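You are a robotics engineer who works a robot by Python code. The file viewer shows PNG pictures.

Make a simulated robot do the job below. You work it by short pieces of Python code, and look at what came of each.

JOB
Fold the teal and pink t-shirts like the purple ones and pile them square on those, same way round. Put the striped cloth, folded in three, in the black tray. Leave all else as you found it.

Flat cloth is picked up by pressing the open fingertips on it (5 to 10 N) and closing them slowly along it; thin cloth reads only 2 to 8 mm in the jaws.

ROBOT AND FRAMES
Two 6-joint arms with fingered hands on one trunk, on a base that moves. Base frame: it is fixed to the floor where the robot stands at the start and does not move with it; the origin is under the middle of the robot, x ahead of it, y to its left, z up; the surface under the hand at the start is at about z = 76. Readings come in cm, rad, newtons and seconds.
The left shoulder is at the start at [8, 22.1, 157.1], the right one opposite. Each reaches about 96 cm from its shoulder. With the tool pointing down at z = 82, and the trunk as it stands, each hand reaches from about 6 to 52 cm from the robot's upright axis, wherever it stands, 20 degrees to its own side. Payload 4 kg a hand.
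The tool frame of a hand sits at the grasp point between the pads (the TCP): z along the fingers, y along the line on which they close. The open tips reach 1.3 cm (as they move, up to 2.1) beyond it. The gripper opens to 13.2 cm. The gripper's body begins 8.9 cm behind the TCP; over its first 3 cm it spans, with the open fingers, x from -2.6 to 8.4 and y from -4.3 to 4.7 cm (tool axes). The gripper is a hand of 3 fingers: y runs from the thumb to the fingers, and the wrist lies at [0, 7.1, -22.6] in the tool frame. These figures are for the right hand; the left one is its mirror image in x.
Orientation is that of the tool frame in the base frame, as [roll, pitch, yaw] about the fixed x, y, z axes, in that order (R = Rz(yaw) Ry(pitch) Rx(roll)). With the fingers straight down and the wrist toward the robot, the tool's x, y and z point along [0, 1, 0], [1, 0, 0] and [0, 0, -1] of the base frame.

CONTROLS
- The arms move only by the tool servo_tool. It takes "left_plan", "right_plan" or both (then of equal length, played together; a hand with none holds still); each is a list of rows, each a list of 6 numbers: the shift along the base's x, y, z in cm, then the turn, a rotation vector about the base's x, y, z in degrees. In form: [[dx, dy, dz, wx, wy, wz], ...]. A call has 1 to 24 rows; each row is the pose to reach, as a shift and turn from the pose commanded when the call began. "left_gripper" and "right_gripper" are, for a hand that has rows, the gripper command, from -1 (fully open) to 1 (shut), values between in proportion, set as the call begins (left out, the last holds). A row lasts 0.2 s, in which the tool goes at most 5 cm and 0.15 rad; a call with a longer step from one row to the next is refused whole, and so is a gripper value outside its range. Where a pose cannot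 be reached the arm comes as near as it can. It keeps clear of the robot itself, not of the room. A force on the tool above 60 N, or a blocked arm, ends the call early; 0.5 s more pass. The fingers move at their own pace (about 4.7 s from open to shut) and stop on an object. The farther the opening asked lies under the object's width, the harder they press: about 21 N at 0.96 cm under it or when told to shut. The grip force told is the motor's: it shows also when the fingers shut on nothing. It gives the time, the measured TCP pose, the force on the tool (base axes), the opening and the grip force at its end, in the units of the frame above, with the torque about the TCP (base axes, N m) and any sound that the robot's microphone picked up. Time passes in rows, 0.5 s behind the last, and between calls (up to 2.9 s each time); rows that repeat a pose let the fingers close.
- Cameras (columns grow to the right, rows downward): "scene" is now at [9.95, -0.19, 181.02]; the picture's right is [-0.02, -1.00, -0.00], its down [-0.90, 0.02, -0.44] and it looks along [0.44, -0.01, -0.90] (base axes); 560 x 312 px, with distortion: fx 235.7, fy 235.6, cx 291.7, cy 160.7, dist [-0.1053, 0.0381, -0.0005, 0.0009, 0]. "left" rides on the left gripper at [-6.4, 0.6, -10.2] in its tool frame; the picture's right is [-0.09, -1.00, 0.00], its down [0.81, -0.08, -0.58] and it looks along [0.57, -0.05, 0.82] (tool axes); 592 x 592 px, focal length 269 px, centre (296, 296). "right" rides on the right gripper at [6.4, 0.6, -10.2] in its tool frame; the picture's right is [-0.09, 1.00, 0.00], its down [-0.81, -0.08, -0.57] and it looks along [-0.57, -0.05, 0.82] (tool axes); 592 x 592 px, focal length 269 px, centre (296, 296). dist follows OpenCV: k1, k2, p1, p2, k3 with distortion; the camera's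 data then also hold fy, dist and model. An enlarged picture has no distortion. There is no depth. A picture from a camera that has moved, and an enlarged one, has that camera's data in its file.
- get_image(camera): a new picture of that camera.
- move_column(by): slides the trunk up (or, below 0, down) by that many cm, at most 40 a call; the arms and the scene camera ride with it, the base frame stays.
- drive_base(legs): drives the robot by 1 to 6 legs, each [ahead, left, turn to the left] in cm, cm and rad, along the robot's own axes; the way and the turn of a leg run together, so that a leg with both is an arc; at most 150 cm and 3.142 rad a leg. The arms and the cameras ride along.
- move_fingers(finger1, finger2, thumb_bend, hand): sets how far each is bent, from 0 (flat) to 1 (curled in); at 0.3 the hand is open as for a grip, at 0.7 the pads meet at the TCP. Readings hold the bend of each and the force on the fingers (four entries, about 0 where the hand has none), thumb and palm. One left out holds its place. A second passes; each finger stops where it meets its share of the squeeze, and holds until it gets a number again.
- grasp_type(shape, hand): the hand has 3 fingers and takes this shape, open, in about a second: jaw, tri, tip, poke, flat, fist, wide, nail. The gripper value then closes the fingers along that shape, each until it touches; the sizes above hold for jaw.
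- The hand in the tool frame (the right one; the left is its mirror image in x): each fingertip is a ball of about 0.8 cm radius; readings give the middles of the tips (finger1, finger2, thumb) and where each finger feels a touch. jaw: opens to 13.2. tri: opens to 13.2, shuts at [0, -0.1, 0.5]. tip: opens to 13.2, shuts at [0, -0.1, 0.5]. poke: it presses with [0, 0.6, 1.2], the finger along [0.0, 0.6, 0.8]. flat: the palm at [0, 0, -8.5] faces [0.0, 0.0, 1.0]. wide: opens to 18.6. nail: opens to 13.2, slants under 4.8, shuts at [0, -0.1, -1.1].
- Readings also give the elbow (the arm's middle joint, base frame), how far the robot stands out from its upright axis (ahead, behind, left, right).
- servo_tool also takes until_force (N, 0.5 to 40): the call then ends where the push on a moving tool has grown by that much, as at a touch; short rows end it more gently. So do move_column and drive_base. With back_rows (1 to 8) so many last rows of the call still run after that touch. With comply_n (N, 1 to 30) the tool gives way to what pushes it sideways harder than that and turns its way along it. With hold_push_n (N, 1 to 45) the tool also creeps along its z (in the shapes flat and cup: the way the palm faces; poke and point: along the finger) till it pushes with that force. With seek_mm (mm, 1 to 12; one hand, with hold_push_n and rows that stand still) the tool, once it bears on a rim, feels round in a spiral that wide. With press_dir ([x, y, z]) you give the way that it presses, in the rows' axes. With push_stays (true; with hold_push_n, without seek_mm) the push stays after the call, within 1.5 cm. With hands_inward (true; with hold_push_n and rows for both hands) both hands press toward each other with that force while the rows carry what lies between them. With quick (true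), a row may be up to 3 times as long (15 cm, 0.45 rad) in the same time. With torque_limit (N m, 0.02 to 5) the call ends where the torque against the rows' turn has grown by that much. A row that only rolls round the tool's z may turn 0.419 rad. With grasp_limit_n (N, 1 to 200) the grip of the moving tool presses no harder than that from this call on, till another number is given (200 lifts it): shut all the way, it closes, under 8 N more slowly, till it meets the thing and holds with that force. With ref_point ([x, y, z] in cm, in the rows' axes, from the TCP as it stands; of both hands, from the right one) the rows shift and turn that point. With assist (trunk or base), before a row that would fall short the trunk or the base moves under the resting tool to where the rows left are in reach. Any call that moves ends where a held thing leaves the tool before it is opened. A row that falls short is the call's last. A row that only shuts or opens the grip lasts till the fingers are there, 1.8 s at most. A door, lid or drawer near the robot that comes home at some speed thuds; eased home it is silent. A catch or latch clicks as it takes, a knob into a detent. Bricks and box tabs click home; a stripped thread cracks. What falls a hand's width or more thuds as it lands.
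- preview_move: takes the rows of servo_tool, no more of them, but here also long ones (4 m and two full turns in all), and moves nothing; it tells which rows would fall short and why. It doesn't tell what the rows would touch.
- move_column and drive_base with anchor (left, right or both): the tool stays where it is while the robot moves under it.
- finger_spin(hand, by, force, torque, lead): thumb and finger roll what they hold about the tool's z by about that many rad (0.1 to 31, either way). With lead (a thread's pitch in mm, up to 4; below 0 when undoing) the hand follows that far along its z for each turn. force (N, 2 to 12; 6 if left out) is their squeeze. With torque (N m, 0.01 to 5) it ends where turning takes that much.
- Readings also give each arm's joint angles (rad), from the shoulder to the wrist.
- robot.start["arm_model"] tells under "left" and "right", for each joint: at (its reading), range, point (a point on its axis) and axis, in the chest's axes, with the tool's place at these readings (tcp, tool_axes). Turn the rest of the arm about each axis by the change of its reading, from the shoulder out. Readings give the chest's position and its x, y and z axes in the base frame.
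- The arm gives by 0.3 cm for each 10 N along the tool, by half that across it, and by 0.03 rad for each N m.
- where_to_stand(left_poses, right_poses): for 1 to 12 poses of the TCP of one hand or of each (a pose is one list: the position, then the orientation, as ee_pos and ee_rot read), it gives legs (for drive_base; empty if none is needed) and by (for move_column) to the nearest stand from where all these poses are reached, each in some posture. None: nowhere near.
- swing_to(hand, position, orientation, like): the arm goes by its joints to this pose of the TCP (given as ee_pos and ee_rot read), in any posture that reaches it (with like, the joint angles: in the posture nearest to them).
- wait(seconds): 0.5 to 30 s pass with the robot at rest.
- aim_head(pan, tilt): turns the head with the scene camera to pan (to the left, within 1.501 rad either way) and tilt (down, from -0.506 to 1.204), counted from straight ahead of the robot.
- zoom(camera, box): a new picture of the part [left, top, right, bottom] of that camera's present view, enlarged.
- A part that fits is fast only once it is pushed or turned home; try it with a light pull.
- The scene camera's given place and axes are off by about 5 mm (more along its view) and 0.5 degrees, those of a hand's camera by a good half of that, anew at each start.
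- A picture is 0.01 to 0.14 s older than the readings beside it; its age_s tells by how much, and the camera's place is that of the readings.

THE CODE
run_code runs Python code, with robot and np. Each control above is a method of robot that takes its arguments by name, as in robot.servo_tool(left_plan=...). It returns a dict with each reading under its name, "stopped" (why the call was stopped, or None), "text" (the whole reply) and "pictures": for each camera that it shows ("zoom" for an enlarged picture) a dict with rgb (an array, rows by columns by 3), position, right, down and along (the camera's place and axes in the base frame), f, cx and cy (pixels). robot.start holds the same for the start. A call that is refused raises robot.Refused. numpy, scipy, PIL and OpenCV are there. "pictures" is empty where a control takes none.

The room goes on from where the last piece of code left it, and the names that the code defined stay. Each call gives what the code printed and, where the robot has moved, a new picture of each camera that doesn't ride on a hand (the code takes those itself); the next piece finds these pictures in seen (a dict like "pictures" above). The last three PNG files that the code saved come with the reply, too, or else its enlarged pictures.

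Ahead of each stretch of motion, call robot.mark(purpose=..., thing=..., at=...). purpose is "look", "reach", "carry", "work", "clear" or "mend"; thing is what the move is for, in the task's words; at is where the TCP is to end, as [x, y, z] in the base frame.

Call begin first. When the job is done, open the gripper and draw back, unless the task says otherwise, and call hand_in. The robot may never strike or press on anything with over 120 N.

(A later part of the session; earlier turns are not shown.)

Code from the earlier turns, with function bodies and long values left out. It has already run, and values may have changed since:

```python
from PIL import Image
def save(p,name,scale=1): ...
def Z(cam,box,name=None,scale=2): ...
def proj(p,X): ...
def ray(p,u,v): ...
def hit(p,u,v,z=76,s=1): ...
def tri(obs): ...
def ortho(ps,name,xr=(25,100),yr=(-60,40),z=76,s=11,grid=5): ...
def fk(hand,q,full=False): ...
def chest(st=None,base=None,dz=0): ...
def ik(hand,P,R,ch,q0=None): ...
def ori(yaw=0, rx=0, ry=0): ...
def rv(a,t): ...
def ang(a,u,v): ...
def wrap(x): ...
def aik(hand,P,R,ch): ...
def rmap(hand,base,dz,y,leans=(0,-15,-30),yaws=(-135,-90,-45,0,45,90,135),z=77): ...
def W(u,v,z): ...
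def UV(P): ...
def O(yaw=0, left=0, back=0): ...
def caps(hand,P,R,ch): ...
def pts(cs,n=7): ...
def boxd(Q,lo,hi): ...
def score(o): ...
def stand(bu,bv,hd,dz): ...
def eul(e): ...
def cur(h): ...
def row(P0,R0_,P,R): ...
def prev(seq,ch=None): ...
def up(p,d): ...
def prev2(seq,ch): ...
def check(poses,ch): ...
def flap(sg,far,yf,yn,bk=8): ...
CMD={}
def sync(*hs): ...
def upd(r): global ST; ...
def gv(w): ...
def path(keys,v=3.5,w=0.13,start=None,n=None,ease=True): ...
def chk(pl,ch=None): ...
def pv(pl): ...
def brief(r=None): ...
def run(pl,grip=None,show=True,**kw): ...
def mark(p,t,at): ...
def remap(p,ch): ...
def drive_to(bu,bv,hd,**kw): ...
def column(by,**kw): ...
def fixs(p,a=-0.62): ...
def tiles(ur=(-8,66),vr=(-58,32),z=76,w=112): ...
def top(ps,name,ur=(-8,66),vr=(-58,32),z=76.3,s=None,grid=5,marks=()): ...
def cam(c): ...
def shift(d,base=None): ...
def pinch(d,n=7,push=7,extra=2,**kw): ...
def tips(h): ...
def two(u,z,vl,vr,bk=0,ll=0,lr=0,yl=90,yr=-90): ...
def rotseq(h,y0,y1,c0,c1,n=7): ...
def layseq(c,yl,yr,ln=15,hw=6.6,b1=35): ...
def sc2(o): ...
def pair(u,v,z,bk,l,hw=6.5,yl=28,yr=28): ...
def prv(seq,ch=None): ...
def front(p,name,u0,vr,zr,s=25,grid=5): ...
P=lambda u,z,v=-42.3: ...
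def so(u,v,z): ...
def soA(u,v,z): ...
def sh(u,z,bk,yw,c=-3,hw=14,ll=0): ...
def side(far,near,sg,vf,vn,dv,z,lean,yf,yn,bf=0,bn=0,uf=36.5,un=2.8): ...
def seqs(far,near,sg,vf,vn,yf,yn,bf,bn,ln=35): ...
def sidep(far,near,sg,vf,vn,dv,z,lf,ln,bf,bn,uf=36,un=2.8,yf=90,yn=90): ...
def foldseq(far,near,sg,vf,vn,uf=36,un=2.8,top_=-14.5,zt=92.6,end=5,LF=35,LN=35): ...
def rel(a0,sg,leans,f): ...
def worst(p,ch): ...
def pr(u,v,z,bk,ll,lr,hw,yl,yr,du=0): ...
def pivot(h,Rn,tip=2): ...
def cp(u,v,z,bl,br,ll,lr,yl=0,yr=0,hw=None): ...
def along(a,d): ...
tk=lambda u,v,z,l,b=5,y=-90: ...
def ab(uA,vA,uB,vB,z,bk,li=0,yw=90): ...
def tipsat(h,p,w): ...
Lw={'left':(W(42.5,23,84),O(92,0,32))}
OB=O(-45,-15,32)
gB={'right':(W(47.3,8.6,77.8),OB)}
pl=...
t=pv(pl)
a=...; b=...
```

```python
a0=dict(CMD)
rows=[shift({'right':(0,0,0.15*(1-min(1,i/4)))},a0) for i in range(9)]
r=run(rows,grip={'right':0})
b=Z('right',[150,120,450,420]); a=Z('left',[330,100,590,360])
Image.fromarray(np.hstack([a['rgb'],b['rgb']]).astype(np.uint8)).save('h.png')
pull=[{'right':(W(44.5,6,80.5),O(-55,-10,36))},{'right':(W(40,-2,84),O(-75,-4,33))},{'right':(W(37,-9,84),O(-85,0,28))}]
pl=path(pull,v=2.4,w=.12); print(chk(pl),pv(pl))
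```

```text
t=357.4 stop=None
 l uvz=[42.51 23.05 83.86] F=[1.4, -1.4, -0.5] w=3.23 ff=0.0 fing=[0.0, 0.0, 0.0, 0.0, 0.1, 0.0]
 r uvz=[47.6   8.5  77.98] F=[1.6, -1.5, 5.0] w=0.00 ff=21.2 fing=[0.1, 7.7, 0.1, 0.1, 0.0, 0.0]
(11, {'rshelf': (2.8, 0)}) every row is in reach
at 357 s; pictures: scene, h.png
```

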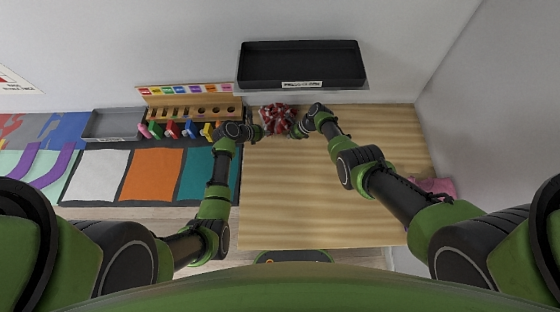

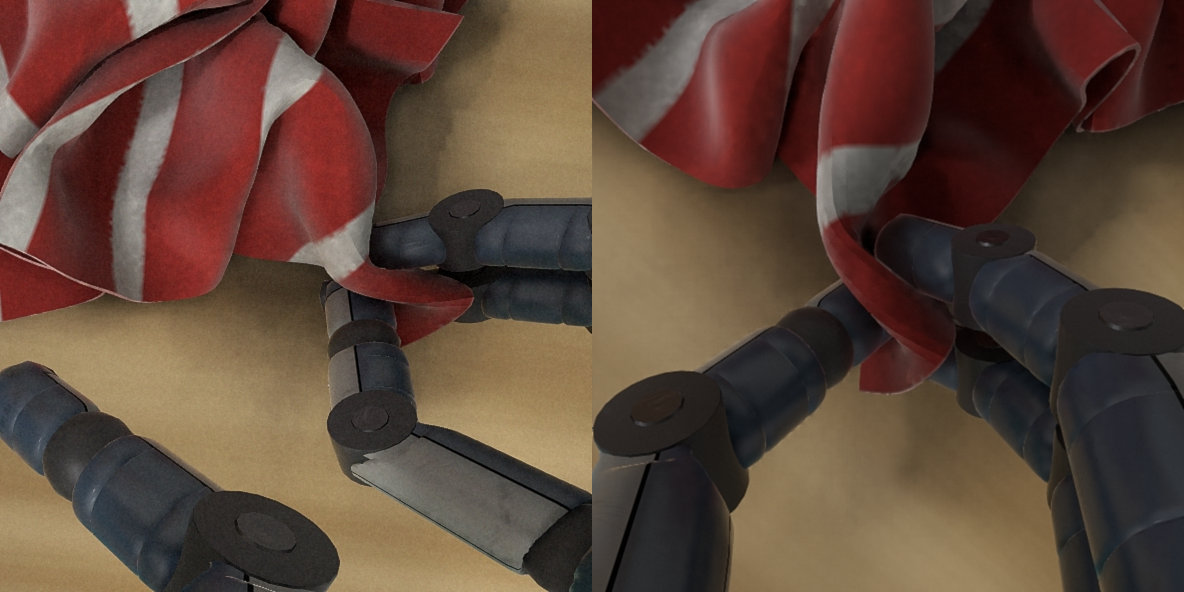

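```python
mark('work','striped cloth',W(37,-9,84))
r=run(pl)
L=cam('left');R_=cam('right')
Image.fromarray(np.hstack([L['rgb'],R_['rgb']]).astype(np.uint8)).save('h.png')
c=Z('scene',[235,95,355,162],'c.png',2)
top(L,'t.png',(36,62),(-4,28),z=76.3,s=30,grid=2)
```

```text
t=360.2 stop=None
 l uvz=[42.51 23.01 83.88] F=[0.6, -1.0, -0.6] w=3.23 ff=0.1 fing=[0.0, 0.1, 0.1, 0.0, 0.0, 0.1]
 r uvz=[36.96 -9.02 83.93] F=[-0.1, 1.7, -1.4] w=0.00 ff=9.4 fing=[0.1, 0.0, 0.0, 0.0, 0.0, 0.0]
at 360 s; pictures: scene, h.png, c.png, t.png
```

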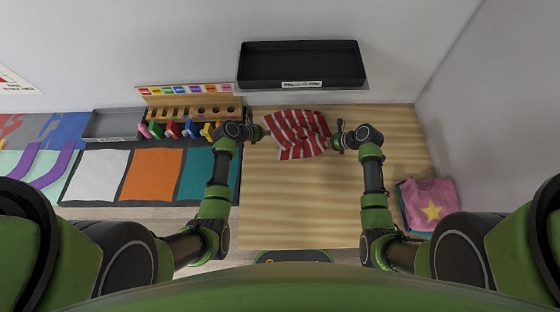

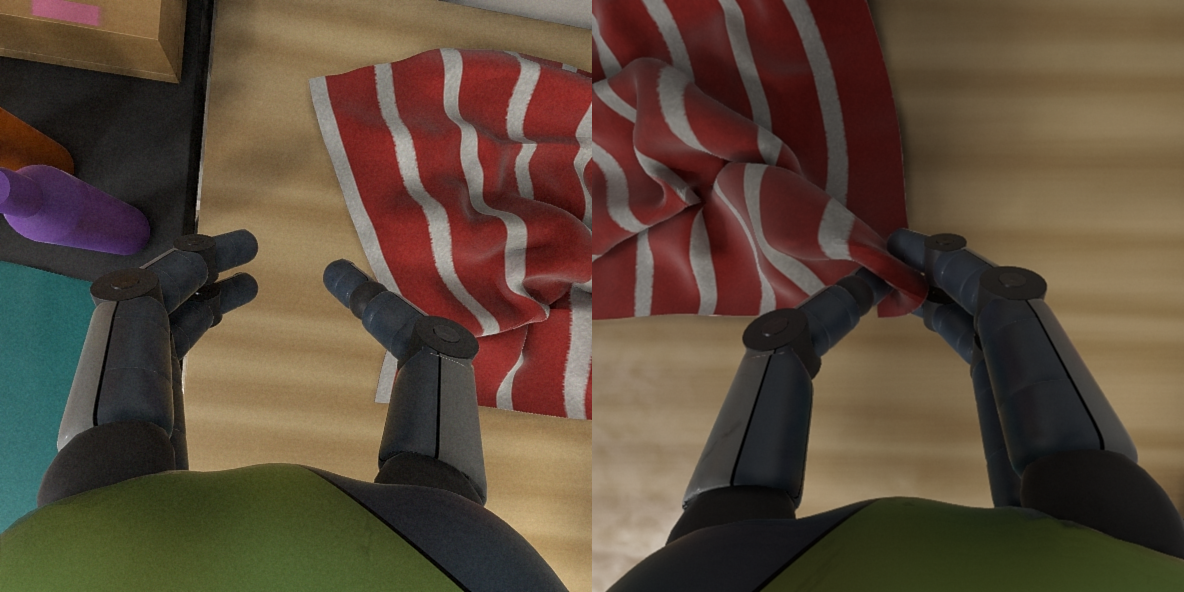

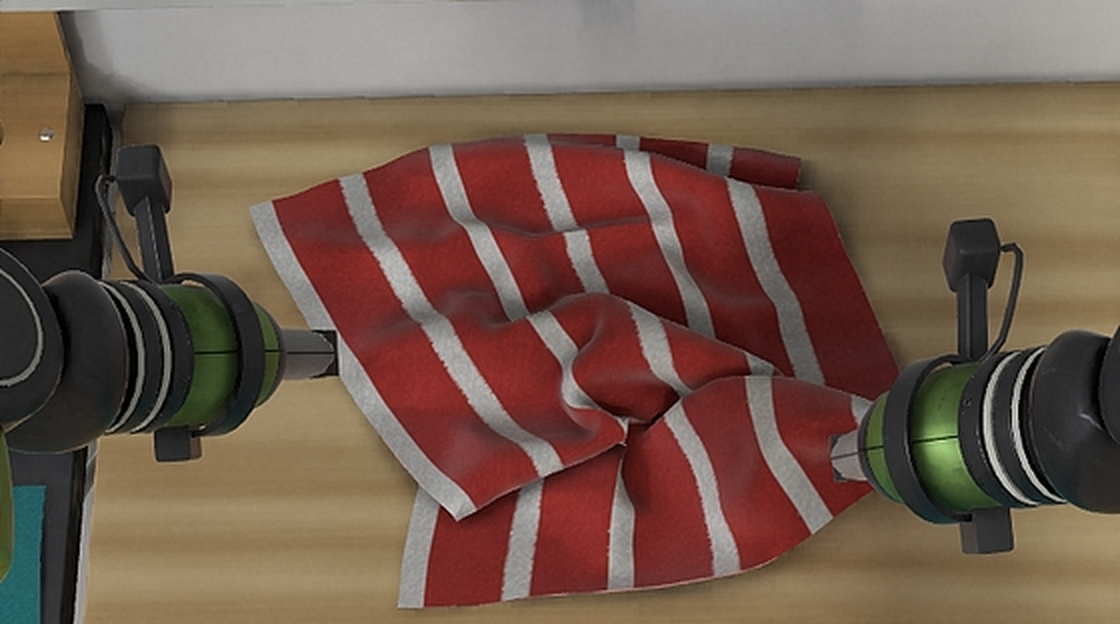

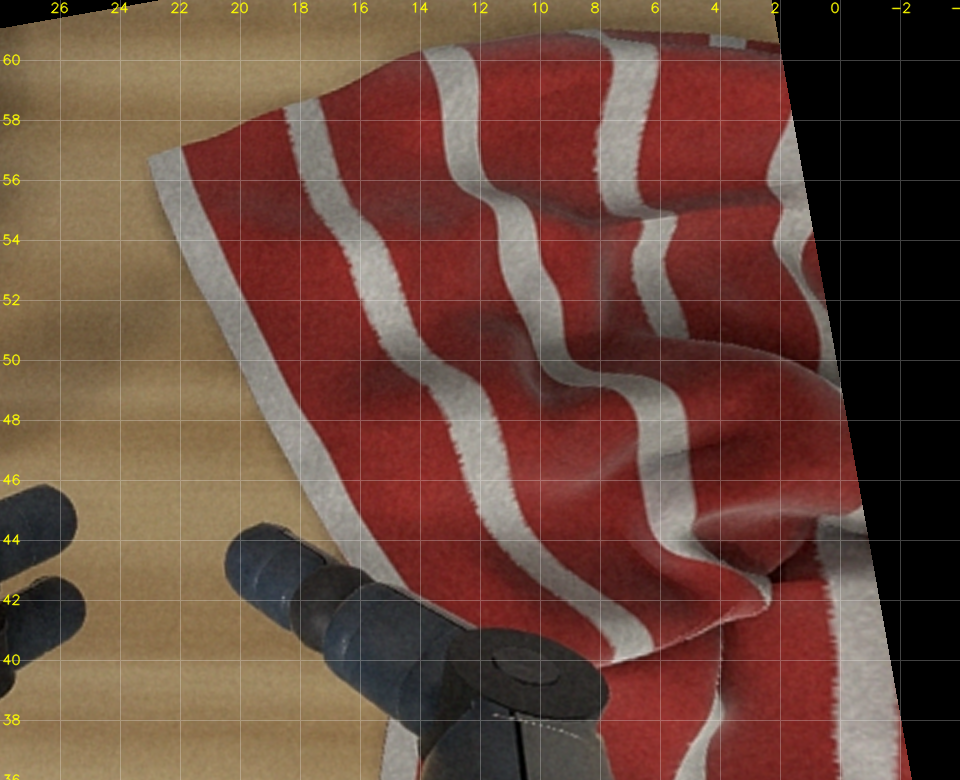

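```python
ps=tiles((22,66),(-16,28))
top(ps,'t.png',(22,66),(-16,28),z=76.1,grid=2)
print(UV(hit(L,374,403,76.1)),UV(hit(L,592,418,76.1)),UV(hit(fixs(c),398,608,76.1,2)))
b=Z('right',[230,200,400,370],'b.png',1.2)
```

```text
[33.85 15.42 76.1 ] [33.96 -3.16 76.1 ] [33.85 14.78 76.1 ]
at 360 s; pictures: t.png, b.png
```

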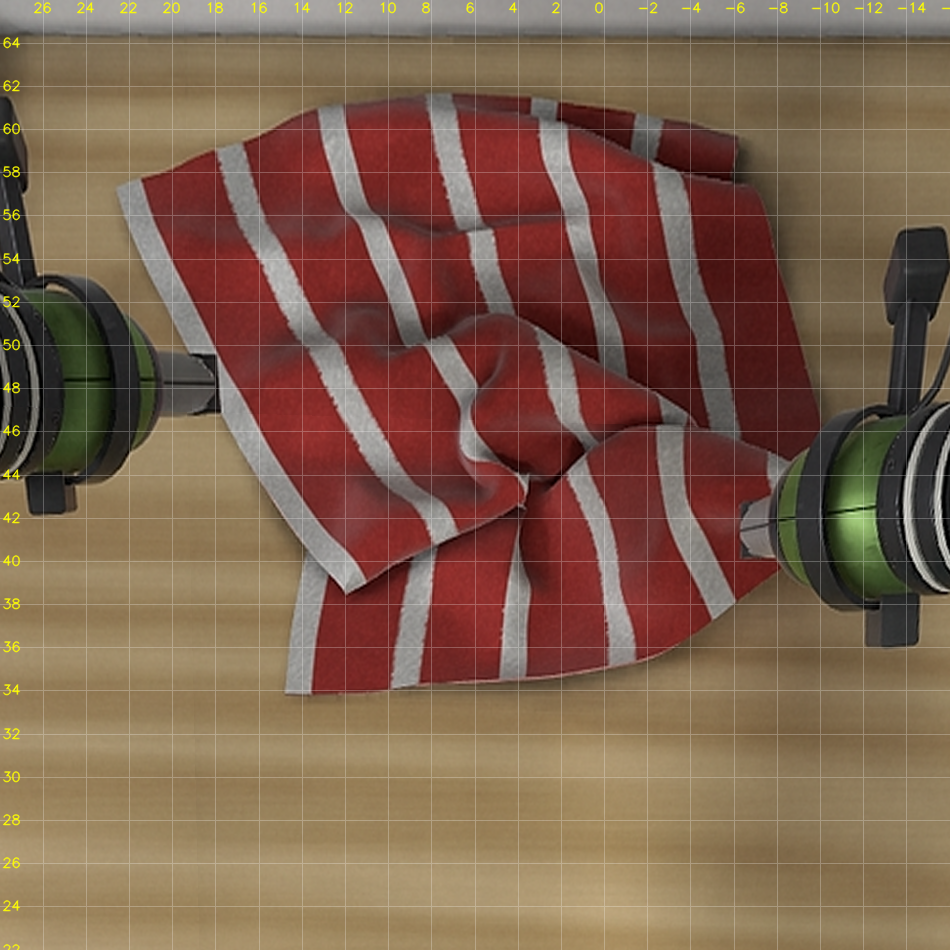

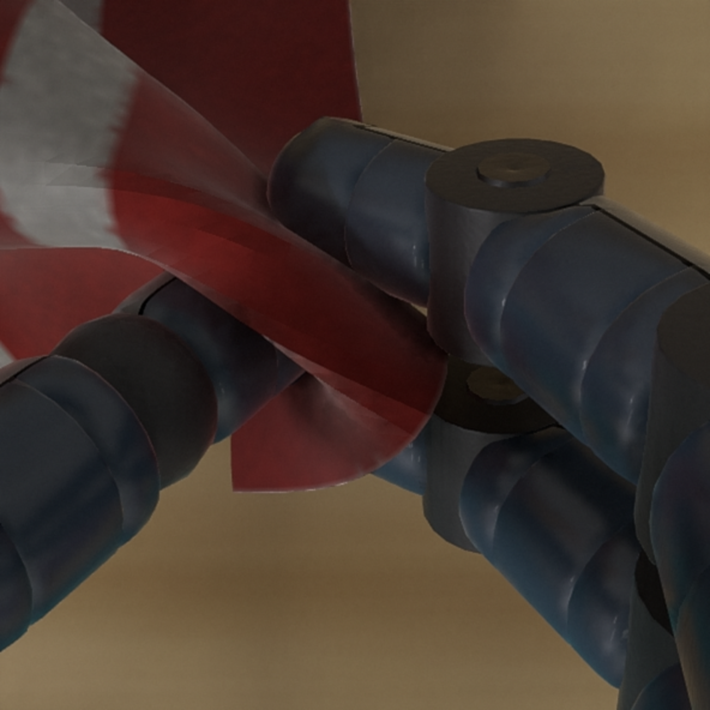

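```python
def bestlean(u,z,ch,c=4.7,hw=13,yws=(90,110),bks=range(0,100,10)):
    out=[]
    for yw in yws:
        ok=[(bk,worst(sh(u,z,bk,yw,c,hw),ch)[0]) for bk in bks]
        good=[b for b,s in ok if s>=2.5]
        out.append((yw,(min(good),max(good)) if good else None))
    return out
for bu in(-21.8,-30):
    ch=stand(bu,7,0,1)
    print(bu)
    for u,z in((30,100),(20,120),(14,120),(20,108),(34,104),(20,92),(7,79)): print('  ',u,z,bestlean(u,z,ch))
ch=stand(-21.8,7,0,1)
for u,z in((20,78),(22,93),(30,118),(45,128),(60,124),(55,120),(48.5,113.2)): print(u,z,bestlean(u,z,ch,hw=13.5,yws=(0,15),bks=range(0,90,5)))
```

```text
-21.8
   30 100 [(90, (0, 90)), (110, (0, 90))]
   20 120 [(90, (20, 90)), (110, (10, 90))]
   14 120 [(90, (70, 80)), (110, (70, 70))]
   20 108 [(90, (0, 90)), (110, (0, 90))]
   34 104 [(90, (10, 90)), (110, (10, 90))]
   20 92 [(90, (0, 90)), (110, (0, 70))]
   7 79 [(90, (0, 70)), (110, (0, 60))]
-30
   30 100 [(90, (0, 90)), (110, (0, 90))]
   20 120 [(90, (20, 90)), (110, (10, 90))]
   14 120 [(90, (20, 90)), (110, (10, 90))]
   20 108 [(90, (0, 90)), (110, (0, 90))]
   34 104 [(90, (10, 90)), (110, (10, 90))]
   20 92 [(90, (0, 90)), (110, (0, 90))]
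   7 79 [(90, (0, 60)), (110, (0, 50))]
20 78 [(0, (0, 70)), (15, (0, 70))]
22 93 [(0, (20, 85)), (15, (20, 85))]
30 118 [(0, (60, 85)), (15, (55, 85))]
45 128 [(0, (65, 85)), (15, (65, 85))]
60 124 [(0, (75, 85)), (15, (75, 85))]
55 120 [(0, (45, 85)), (15, (45, 85))]
48.5 113.2 [(0, None), (15, None)]
at 360 s; pictures: none, as the robot has not moved
```

```python
gA={'left':(W(35.8,12.4,78.2),O(90,0,2))}
pl=path([{'left':(W(37,14,81.5),O(90,0,10))},gA],v=2.6,w=.13)
print(chk(pl)); t=pv(pl); print(t)
if 'every row' in t:
    mark('reach','striped cloth',gA['left'][0])
    r=run(pl,grip={'left':3.0},show=False)
    r=run([{'left':CMD['left']}]*5,hold_push_n=6)
    print(tips('left'))
    a=Z('left',[150,120,450,420])
    r=pinch({'left':(0,-1.0,0)},n=7,push=7,extra=2)
    b=Z('left',[150,120,450,420])
    Image.fromarray(np.hstack([a['rgb'],b['rgb']]).astype(np.uint8)).save('h.png')
```

```text
(7, {'lshelf': (3.9, 5)})
every row is in reach
resync left 0.63
t=363.5 stop=None
 l uvz=[35.87 12.37 77.58] F=[-1.8, 0.8, 6.5] w=2.92 ff=0.1 fing=[0.0, 0.0, 0.0, 0.0, 0.0, 0.0]
 r uvz=[36.94 -9.04 83.94] F=[0.0, 1.7, -1.3] w=0.00 ff=9.2 fing=[0.1, 0.0, 0.0, 0.0, 0.0, 0.1]
[array([37.1 , 14.63, 77.16]), array([34.65, 14.62, 77.12]), array([35.87, 10.06, 77.19])]
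resync left 0.06
t=365.8 stop=None
 l uvz=[35.93 11.36 77.59] F=[0.0, 0.0, 4.4] w=0.00 ff=20.9 fing=[0.1, 0.1, 0.0, 0.0, 0.1, 0.0]
 r uvz=[36.96 -9.07 83.93] F=[-0.1, 1.5, -1.3] w=0.00 ff=10.1 fing=[0.1, 0.0, 0.0, 0.0, 0.0, 0.0]
at 366 s; pictures: scene, h.png
```

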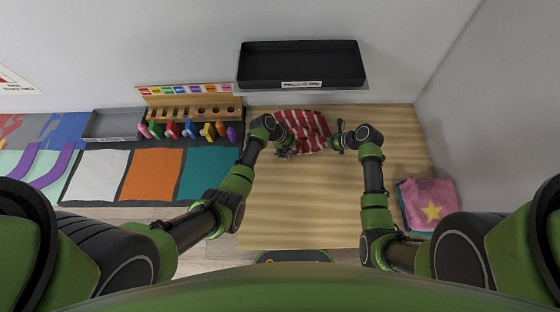

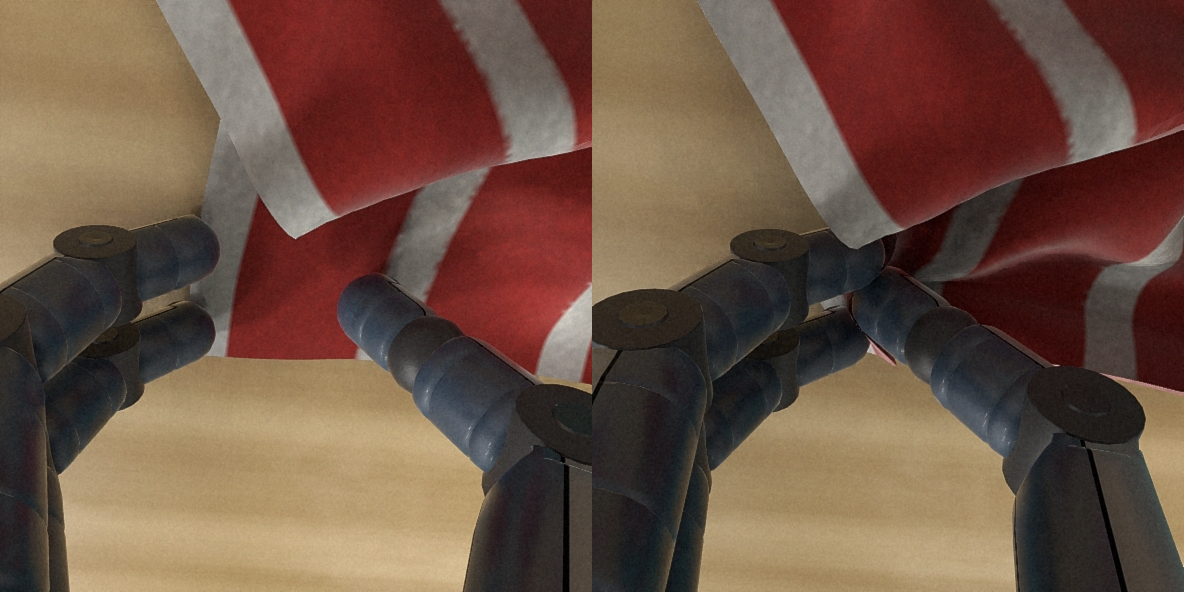

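```python
mark('work','striped cloth',W(22,4.7,118))
pl=path([{'left':(W(33.5,13,81.5),O(90,0,12)),'right':(W(34.5,-8.6,84.5),O(-88,0,27))},sh(27,89,30,90,4.7,11.8)],v=2.2,w=.11)
print(chk(pl)); t=pv(pl); print(t)
if 'every row' in t:
    r=run(pl,grip={'left':0,'right':0})
    L=cam('left');R_=cam('right')
    Image.fromarray(np.hstack([L['rgb'],R_['rgb']]).astype(np.uint8)).save('h.png')
    c=Z('scene',[225,100,365,180],'c.png',2)
```

```text
(9, {'lshelf': (4.9, 0)})
every row is in reach
t=368.5 stop=None
 l uvz=[26.96 16.5  88.8 ] F=[0.0, -4.3, -0.2] w=0.00 ff=21.0 fing=[0.0, 0.0, 0.0, 0.1, 0.0, 0.0]
 r uvz=[26.94 -7.06 88.97] F=[0.2, 4.1, -1.6] w=0.00 ff=21.4 fing=[0.0, 0.0, 0.0, 0.0, 0.1, 0.0]
at 369 s; pictures: scene, h.png, c.png
```

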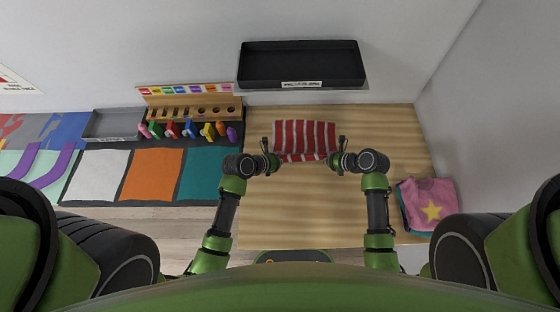

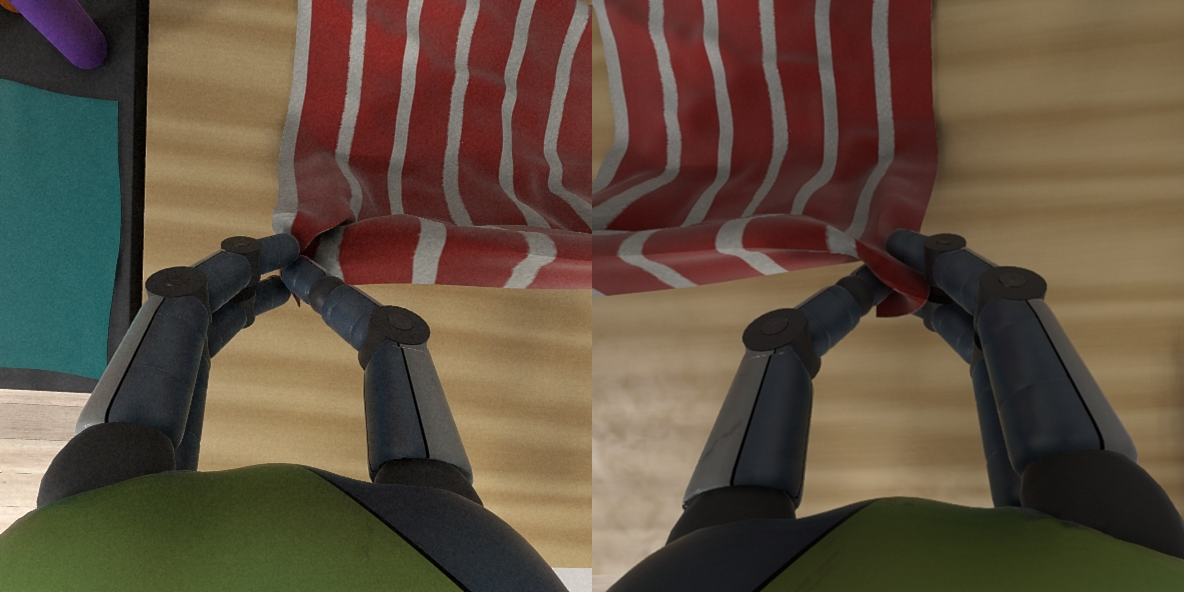

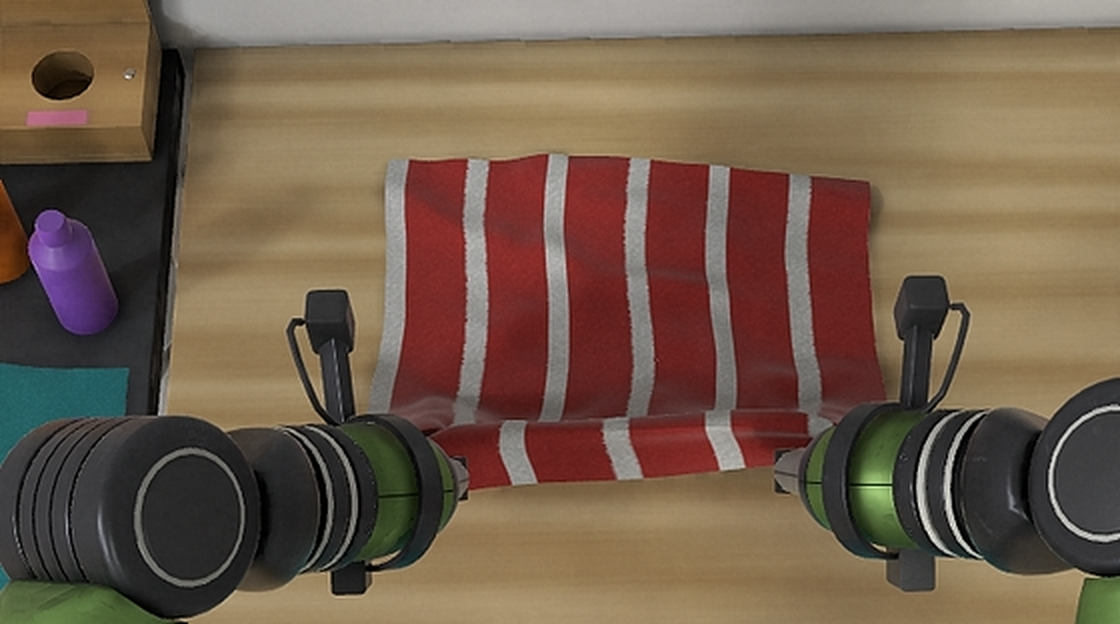

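```python
ps=tiles((22,62),(-16,26))
top(ps,'t.png',(22,62),(-16,26),z=76.1,grid=2)
c=Z('scene',[265,108,345,138],'c.png',2)
```

```text
at 369 s; pictures: t.png, c.png
```

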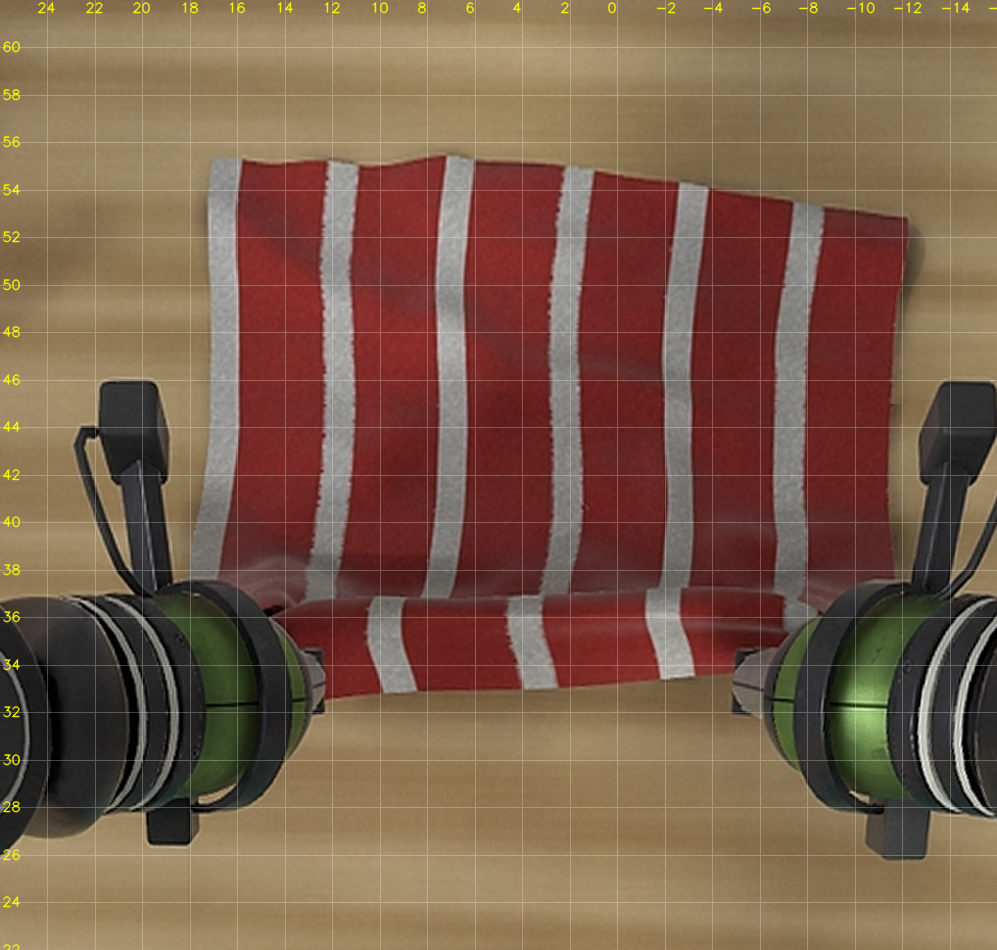

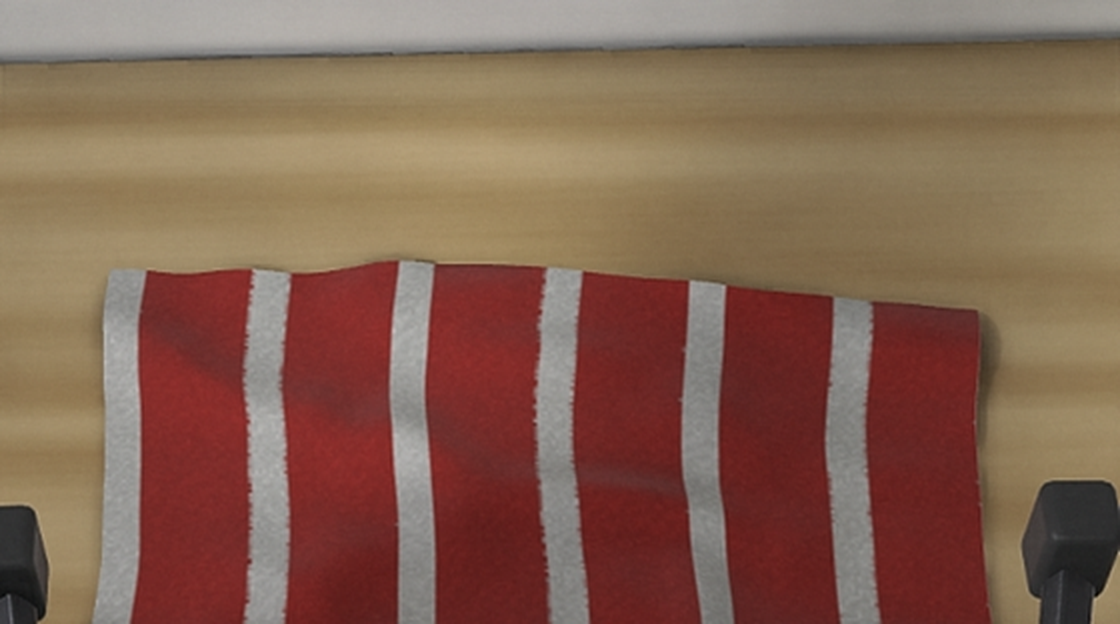

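```python
r=run(path([sh(25,93,36,90,4.7,11.45)],v=2.2),show=False)
r=column(15)
pl=path([sh(19,116.5,55,90,4.7,11.45)],v=2.4)
print(chk(pl)); t=pv(pl); print(t)
if 'every row' in t:
    r=run(pl)
    L=cam('left');R_=cam('right')
    Image.fromarray(np.hstack([L['rgb'],R_['rgb']]).astype(np.uint8)).save('h.png')
    c=Z('scene',[210,130,390,240],'c.png',2)
```

```text
chest [17.69, 15.15, 157.96] None
(6, {'lj': (0.16, 5, 3), 'rj': (0.13, 5, 3)})
every row is in reach
t=375.0 stop=None
 l uvz=[ 18.96  16.16 116.64] F=[1.3, -2.0, -0.5] w=0.00 ff=20.6 fing=[0.1, 0.0, 0.1, 0.0, 0.1, 0.1]
 r uvz=[ 18.94  -6.75 116.62] F=[-0.8, 1.7, -3.6] w=0.00 ff=9.2 fing=[0.0, 0.0, 0.1, 0.0, 0.1, 0.0]
at 376 s; pictures: scene, h.png, c.png
```

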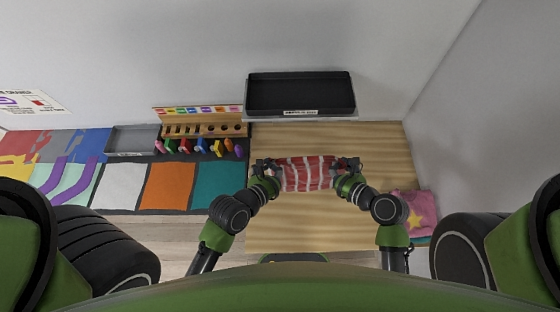

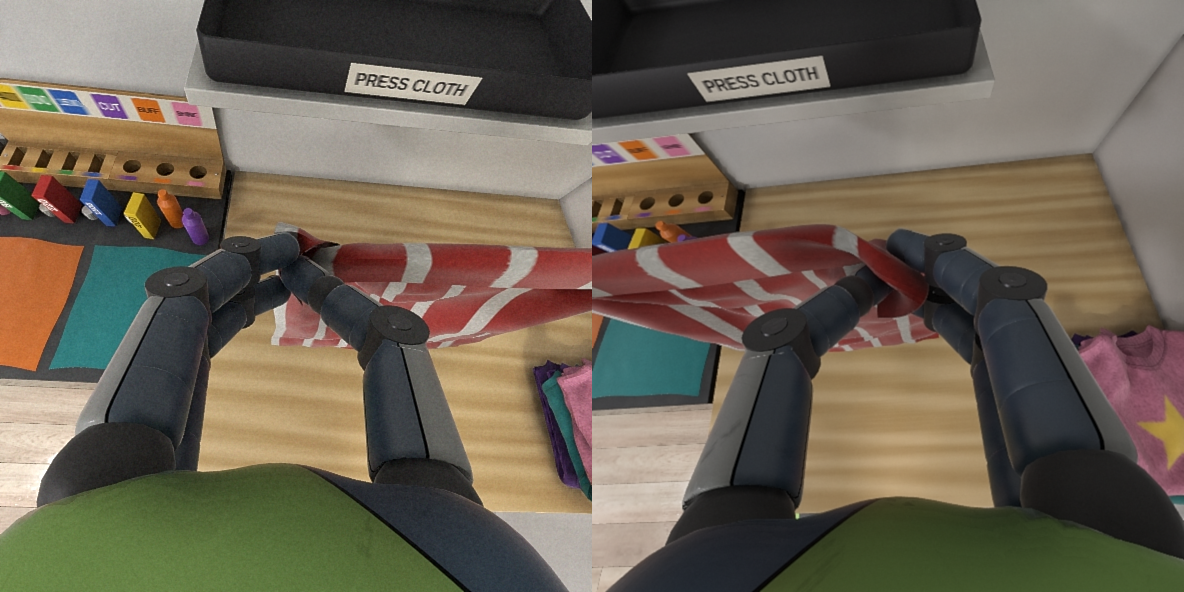

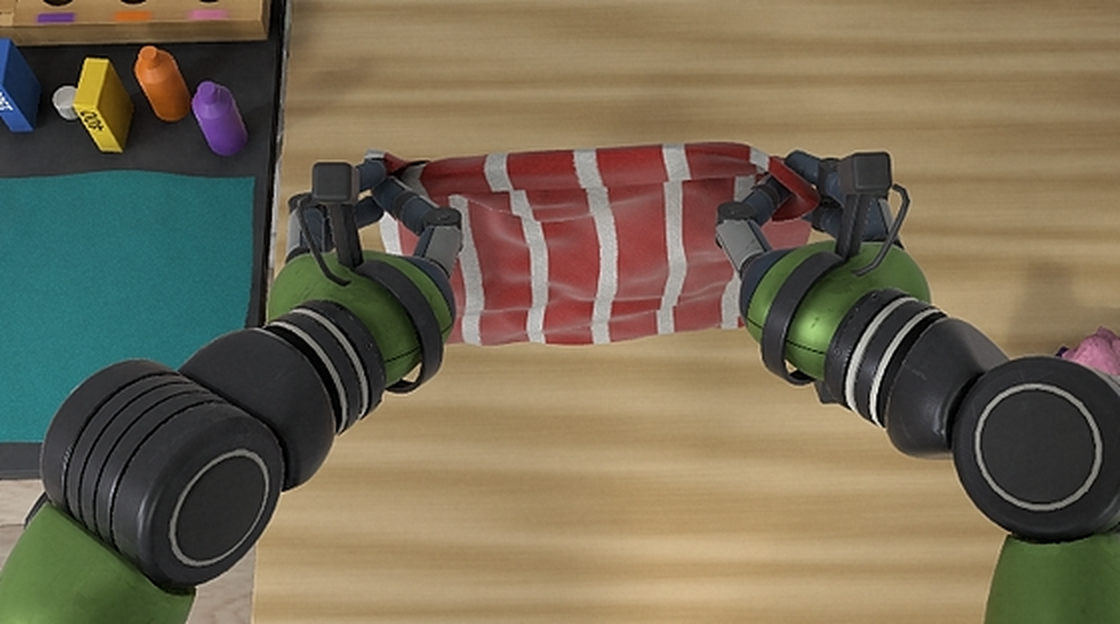

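```python
a=Z('left',[255,230,535,400]);b=Z('right',[90,230,370,400])
Image.fromarray(np.hstack([a['rgb'],b['rgb']]).astype(np.uint8)).save('h.png')
c=Z('scene',[265,150,345,196],'c.png',2)
print(a['rgb'].shape)
```

```text
(592, 592, 3)
at 376 s; pictures: h.png, c.png
```

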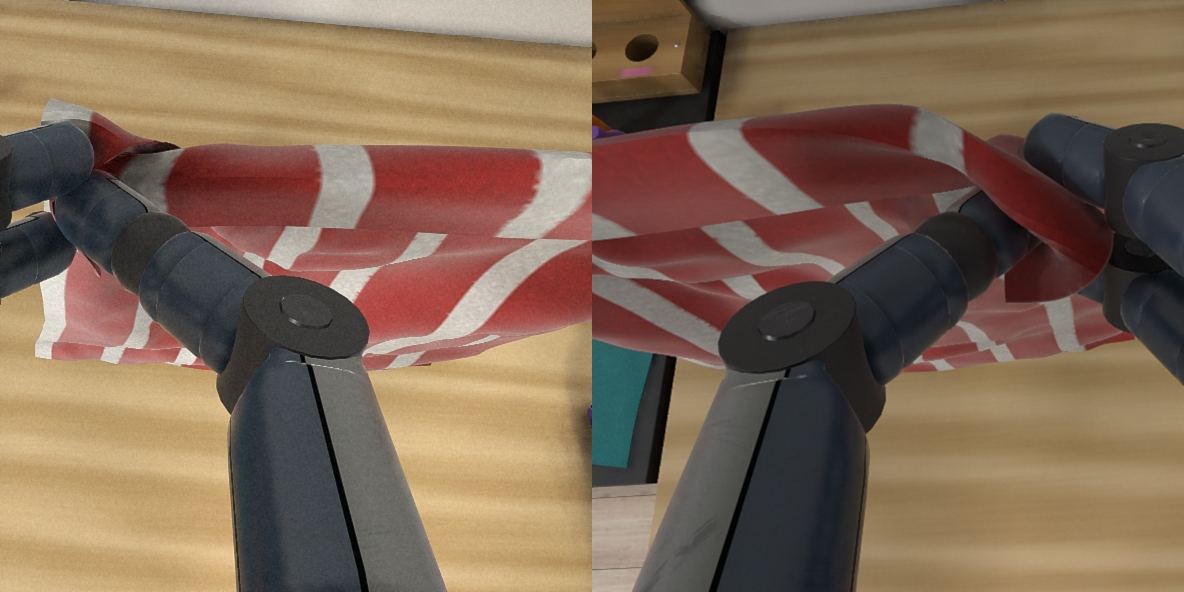

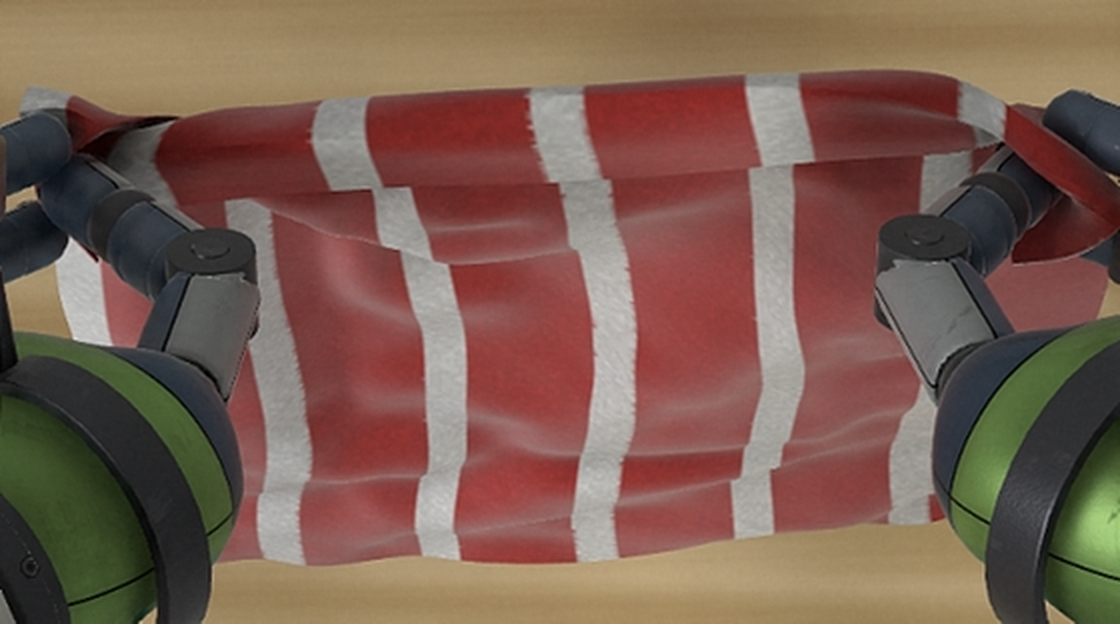

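```python
cs=fixs(c)
for k,o in {'s2':[(cs,288/2,565/2),(a,111,361)],'s3':[(cs,440/2,559/2),(a,187,364)],'s6':[(cs,910/2,523/2),(b,344,370)],'top s4':[(cs,580/2,181/2),(a,525,237),(b,200,211)],'top s3':[(cs,352/2,190/2),(a,333,227)]}.items():
    X,e=tri(o); print(k,UV(X),e)
for z in(77,79,81): print(z,UV(hit(a,35,357,z)),UV(hit(a,430,365,z)))
```

```text
s2 [21.66 11.89 84.34] [0.02, 0.02]
s3 [21.05  6.85 87.07] [0.28, 0.28]
s6 [ 15.91  -3.53 107.9 ] [1.74, 1.74]
top s4 [ 22.12   2.24 111.47] [1.46, 0.79, 1.0]
top s3 [ 20.59   9.32 114.14] [0.08, 0.08]
77 [22.87 17.88 77.  ] [ 24.22 -18.87  77.  ]
79 [22.54 17.84 79.  ] [ 23.83 -17.47  79.  ]
81 [22.2 17.8 81. ] [ 23.43 -16.06  81.  ]
at 376 s; pictures: none, as the robot has not moved
```

```python
HWc=11.45
S_=lambda u,z,bk,hw=None: sh(u,z,bk,90,4.7,hw or HWc)
pl=path([S_(15.5,112.5,55),S_(16,110.3,53),S_(21,107.3,50),S_(27,102.6,45),S_(32,99,40)],v=1.9,w=.1)
print(chk(pl)); t=pv(pl); print(t)
if 'every row' in t:
    r=run(pl)
    L=cam('left');R_=cam('right')
    Image.fromarray(np.hstack([L['rgb'],R_['rgb']]).astype(np.uint8)).save('h.png')
    c=Z('scene',[240,130,370,210],'c.png',2)
    top(fixs(c),'t.png',(12,44),(-16,26),z=76.1,grid=2)
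```

```text
(16, {'lj': (0.16, 0, 3), 'rj': (0.13, 0, 3)})
every row is in reach
t=380.3 stop=None
 l uvz=[31.94 16.18 99.07] F=[0.8, -2.4, 0.6] w=0.00 ff=20.7 fing=[0.0, 0.0, 0.0, 0.0, 0.0, 0.0]
 r uvz=[32.02 -6.75 99.13] F=[-0.7, 1.7, -2.1] w=0.00 ff=10.0 fing=[0.1, 0.0, 0.0, 0.0, 0.0, 0.0]
at 380 s; pictures: scene, h.png, c.png, t.png
```

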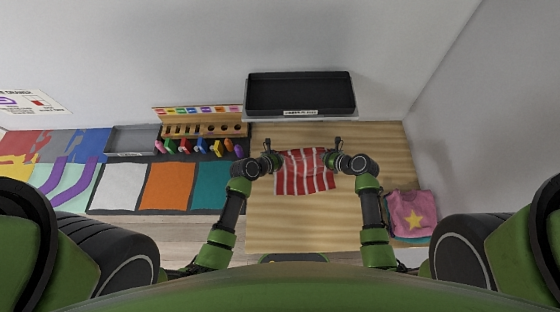

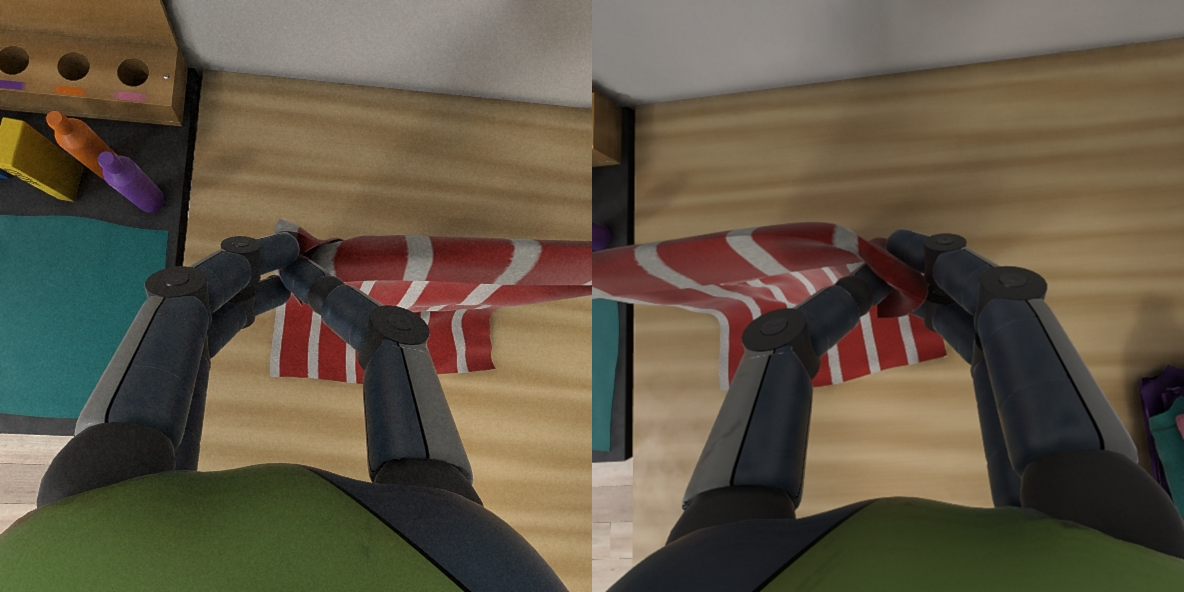

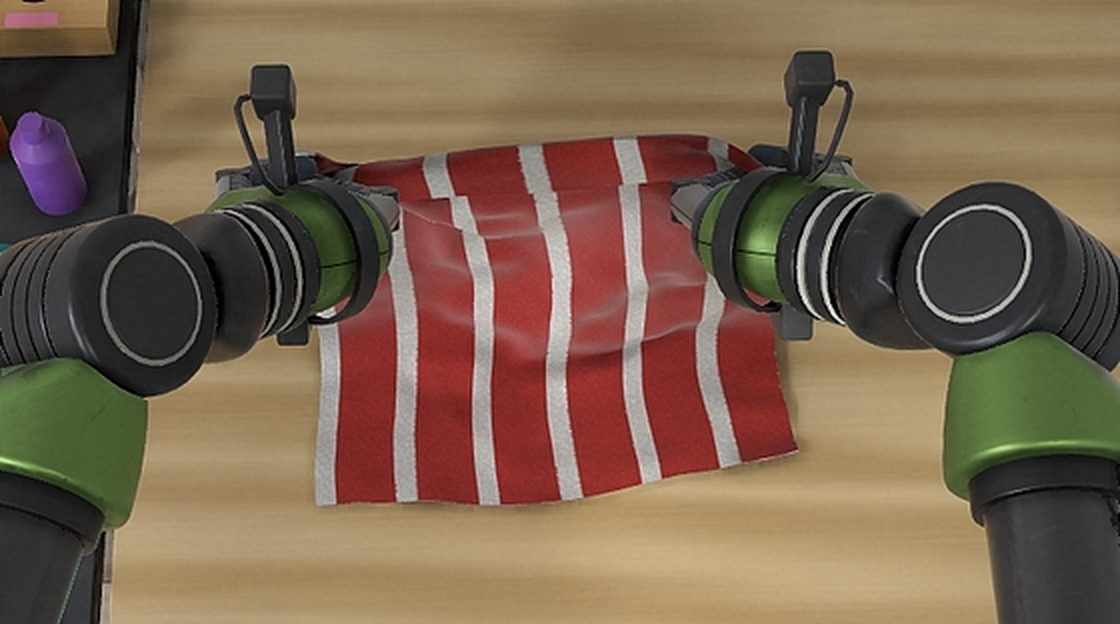

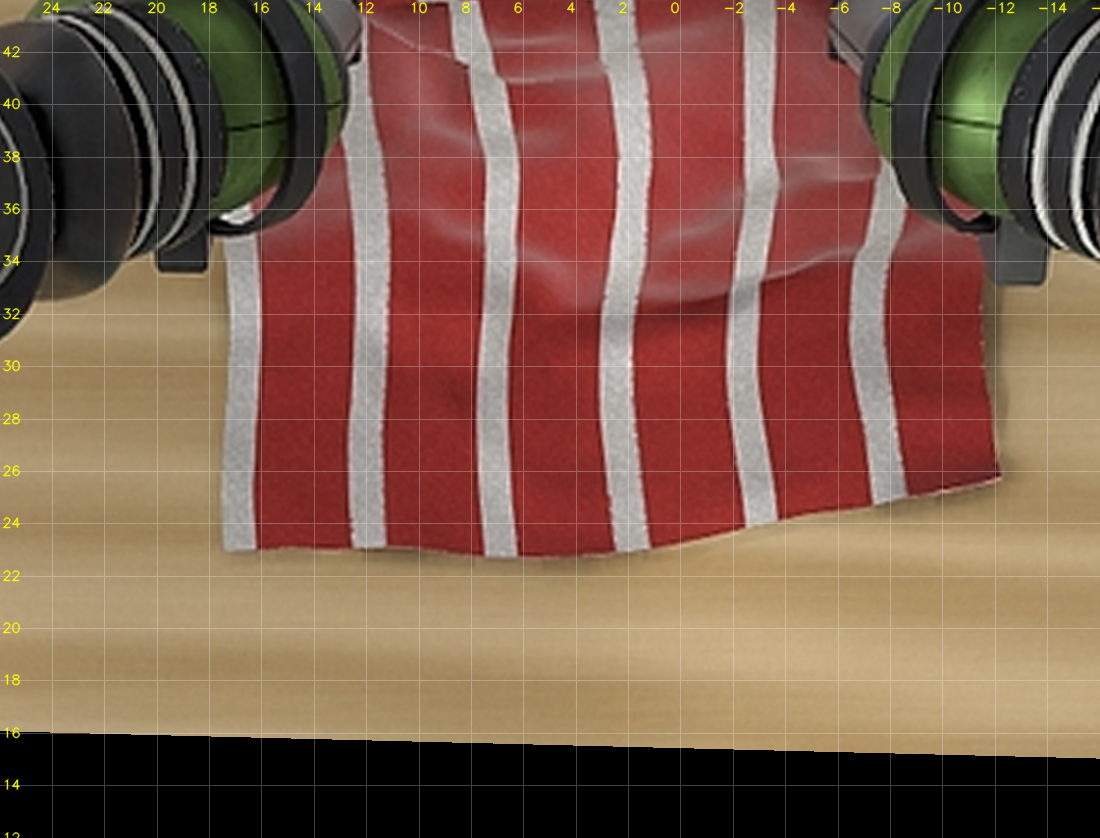

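```python
pl=path([S_(26,95.6,28),S_(19.5,89.2,15),S_(15.2,83.2,5),S_(13.6,80.8,0)],v=1.9,w=.1)
print(chk(pl)); t=pv(pl); print(t)
if 'every row' in t:
    r=run(pl)
    L=cam('left');R_=cam('right')
    Image.fromarray(np.hstack([L['rgb'],R_['rgb']]).astype(np.uint8)).save('h.png')
    c=Z('scene',[240,150,370,230],'c.png',2)
    top(fixs(c),'t.png',(8,42),(-16,26),z=76.2,grid=2)
```

```text
(15, {})
every row is in reach
t=384.0 stop=None
 l uvz=[13.6  16.19 80.97] F=[0.6, -1.2, -0.2] w=0.00 ff=21.4 fing=[0.0, 0.0, 0.1, 0.0, 0.0, 0.0]
 r uvz=[13.63 -6.75 80.92] F=[0.8, 1.4, -0.3] w=0.00 ff=9.7 fing=[0.0, 0.0, 0.0, 0.0, 0.0, 0.1]
at 384 s; pictures: scene, h.png, c.png, t.png
```

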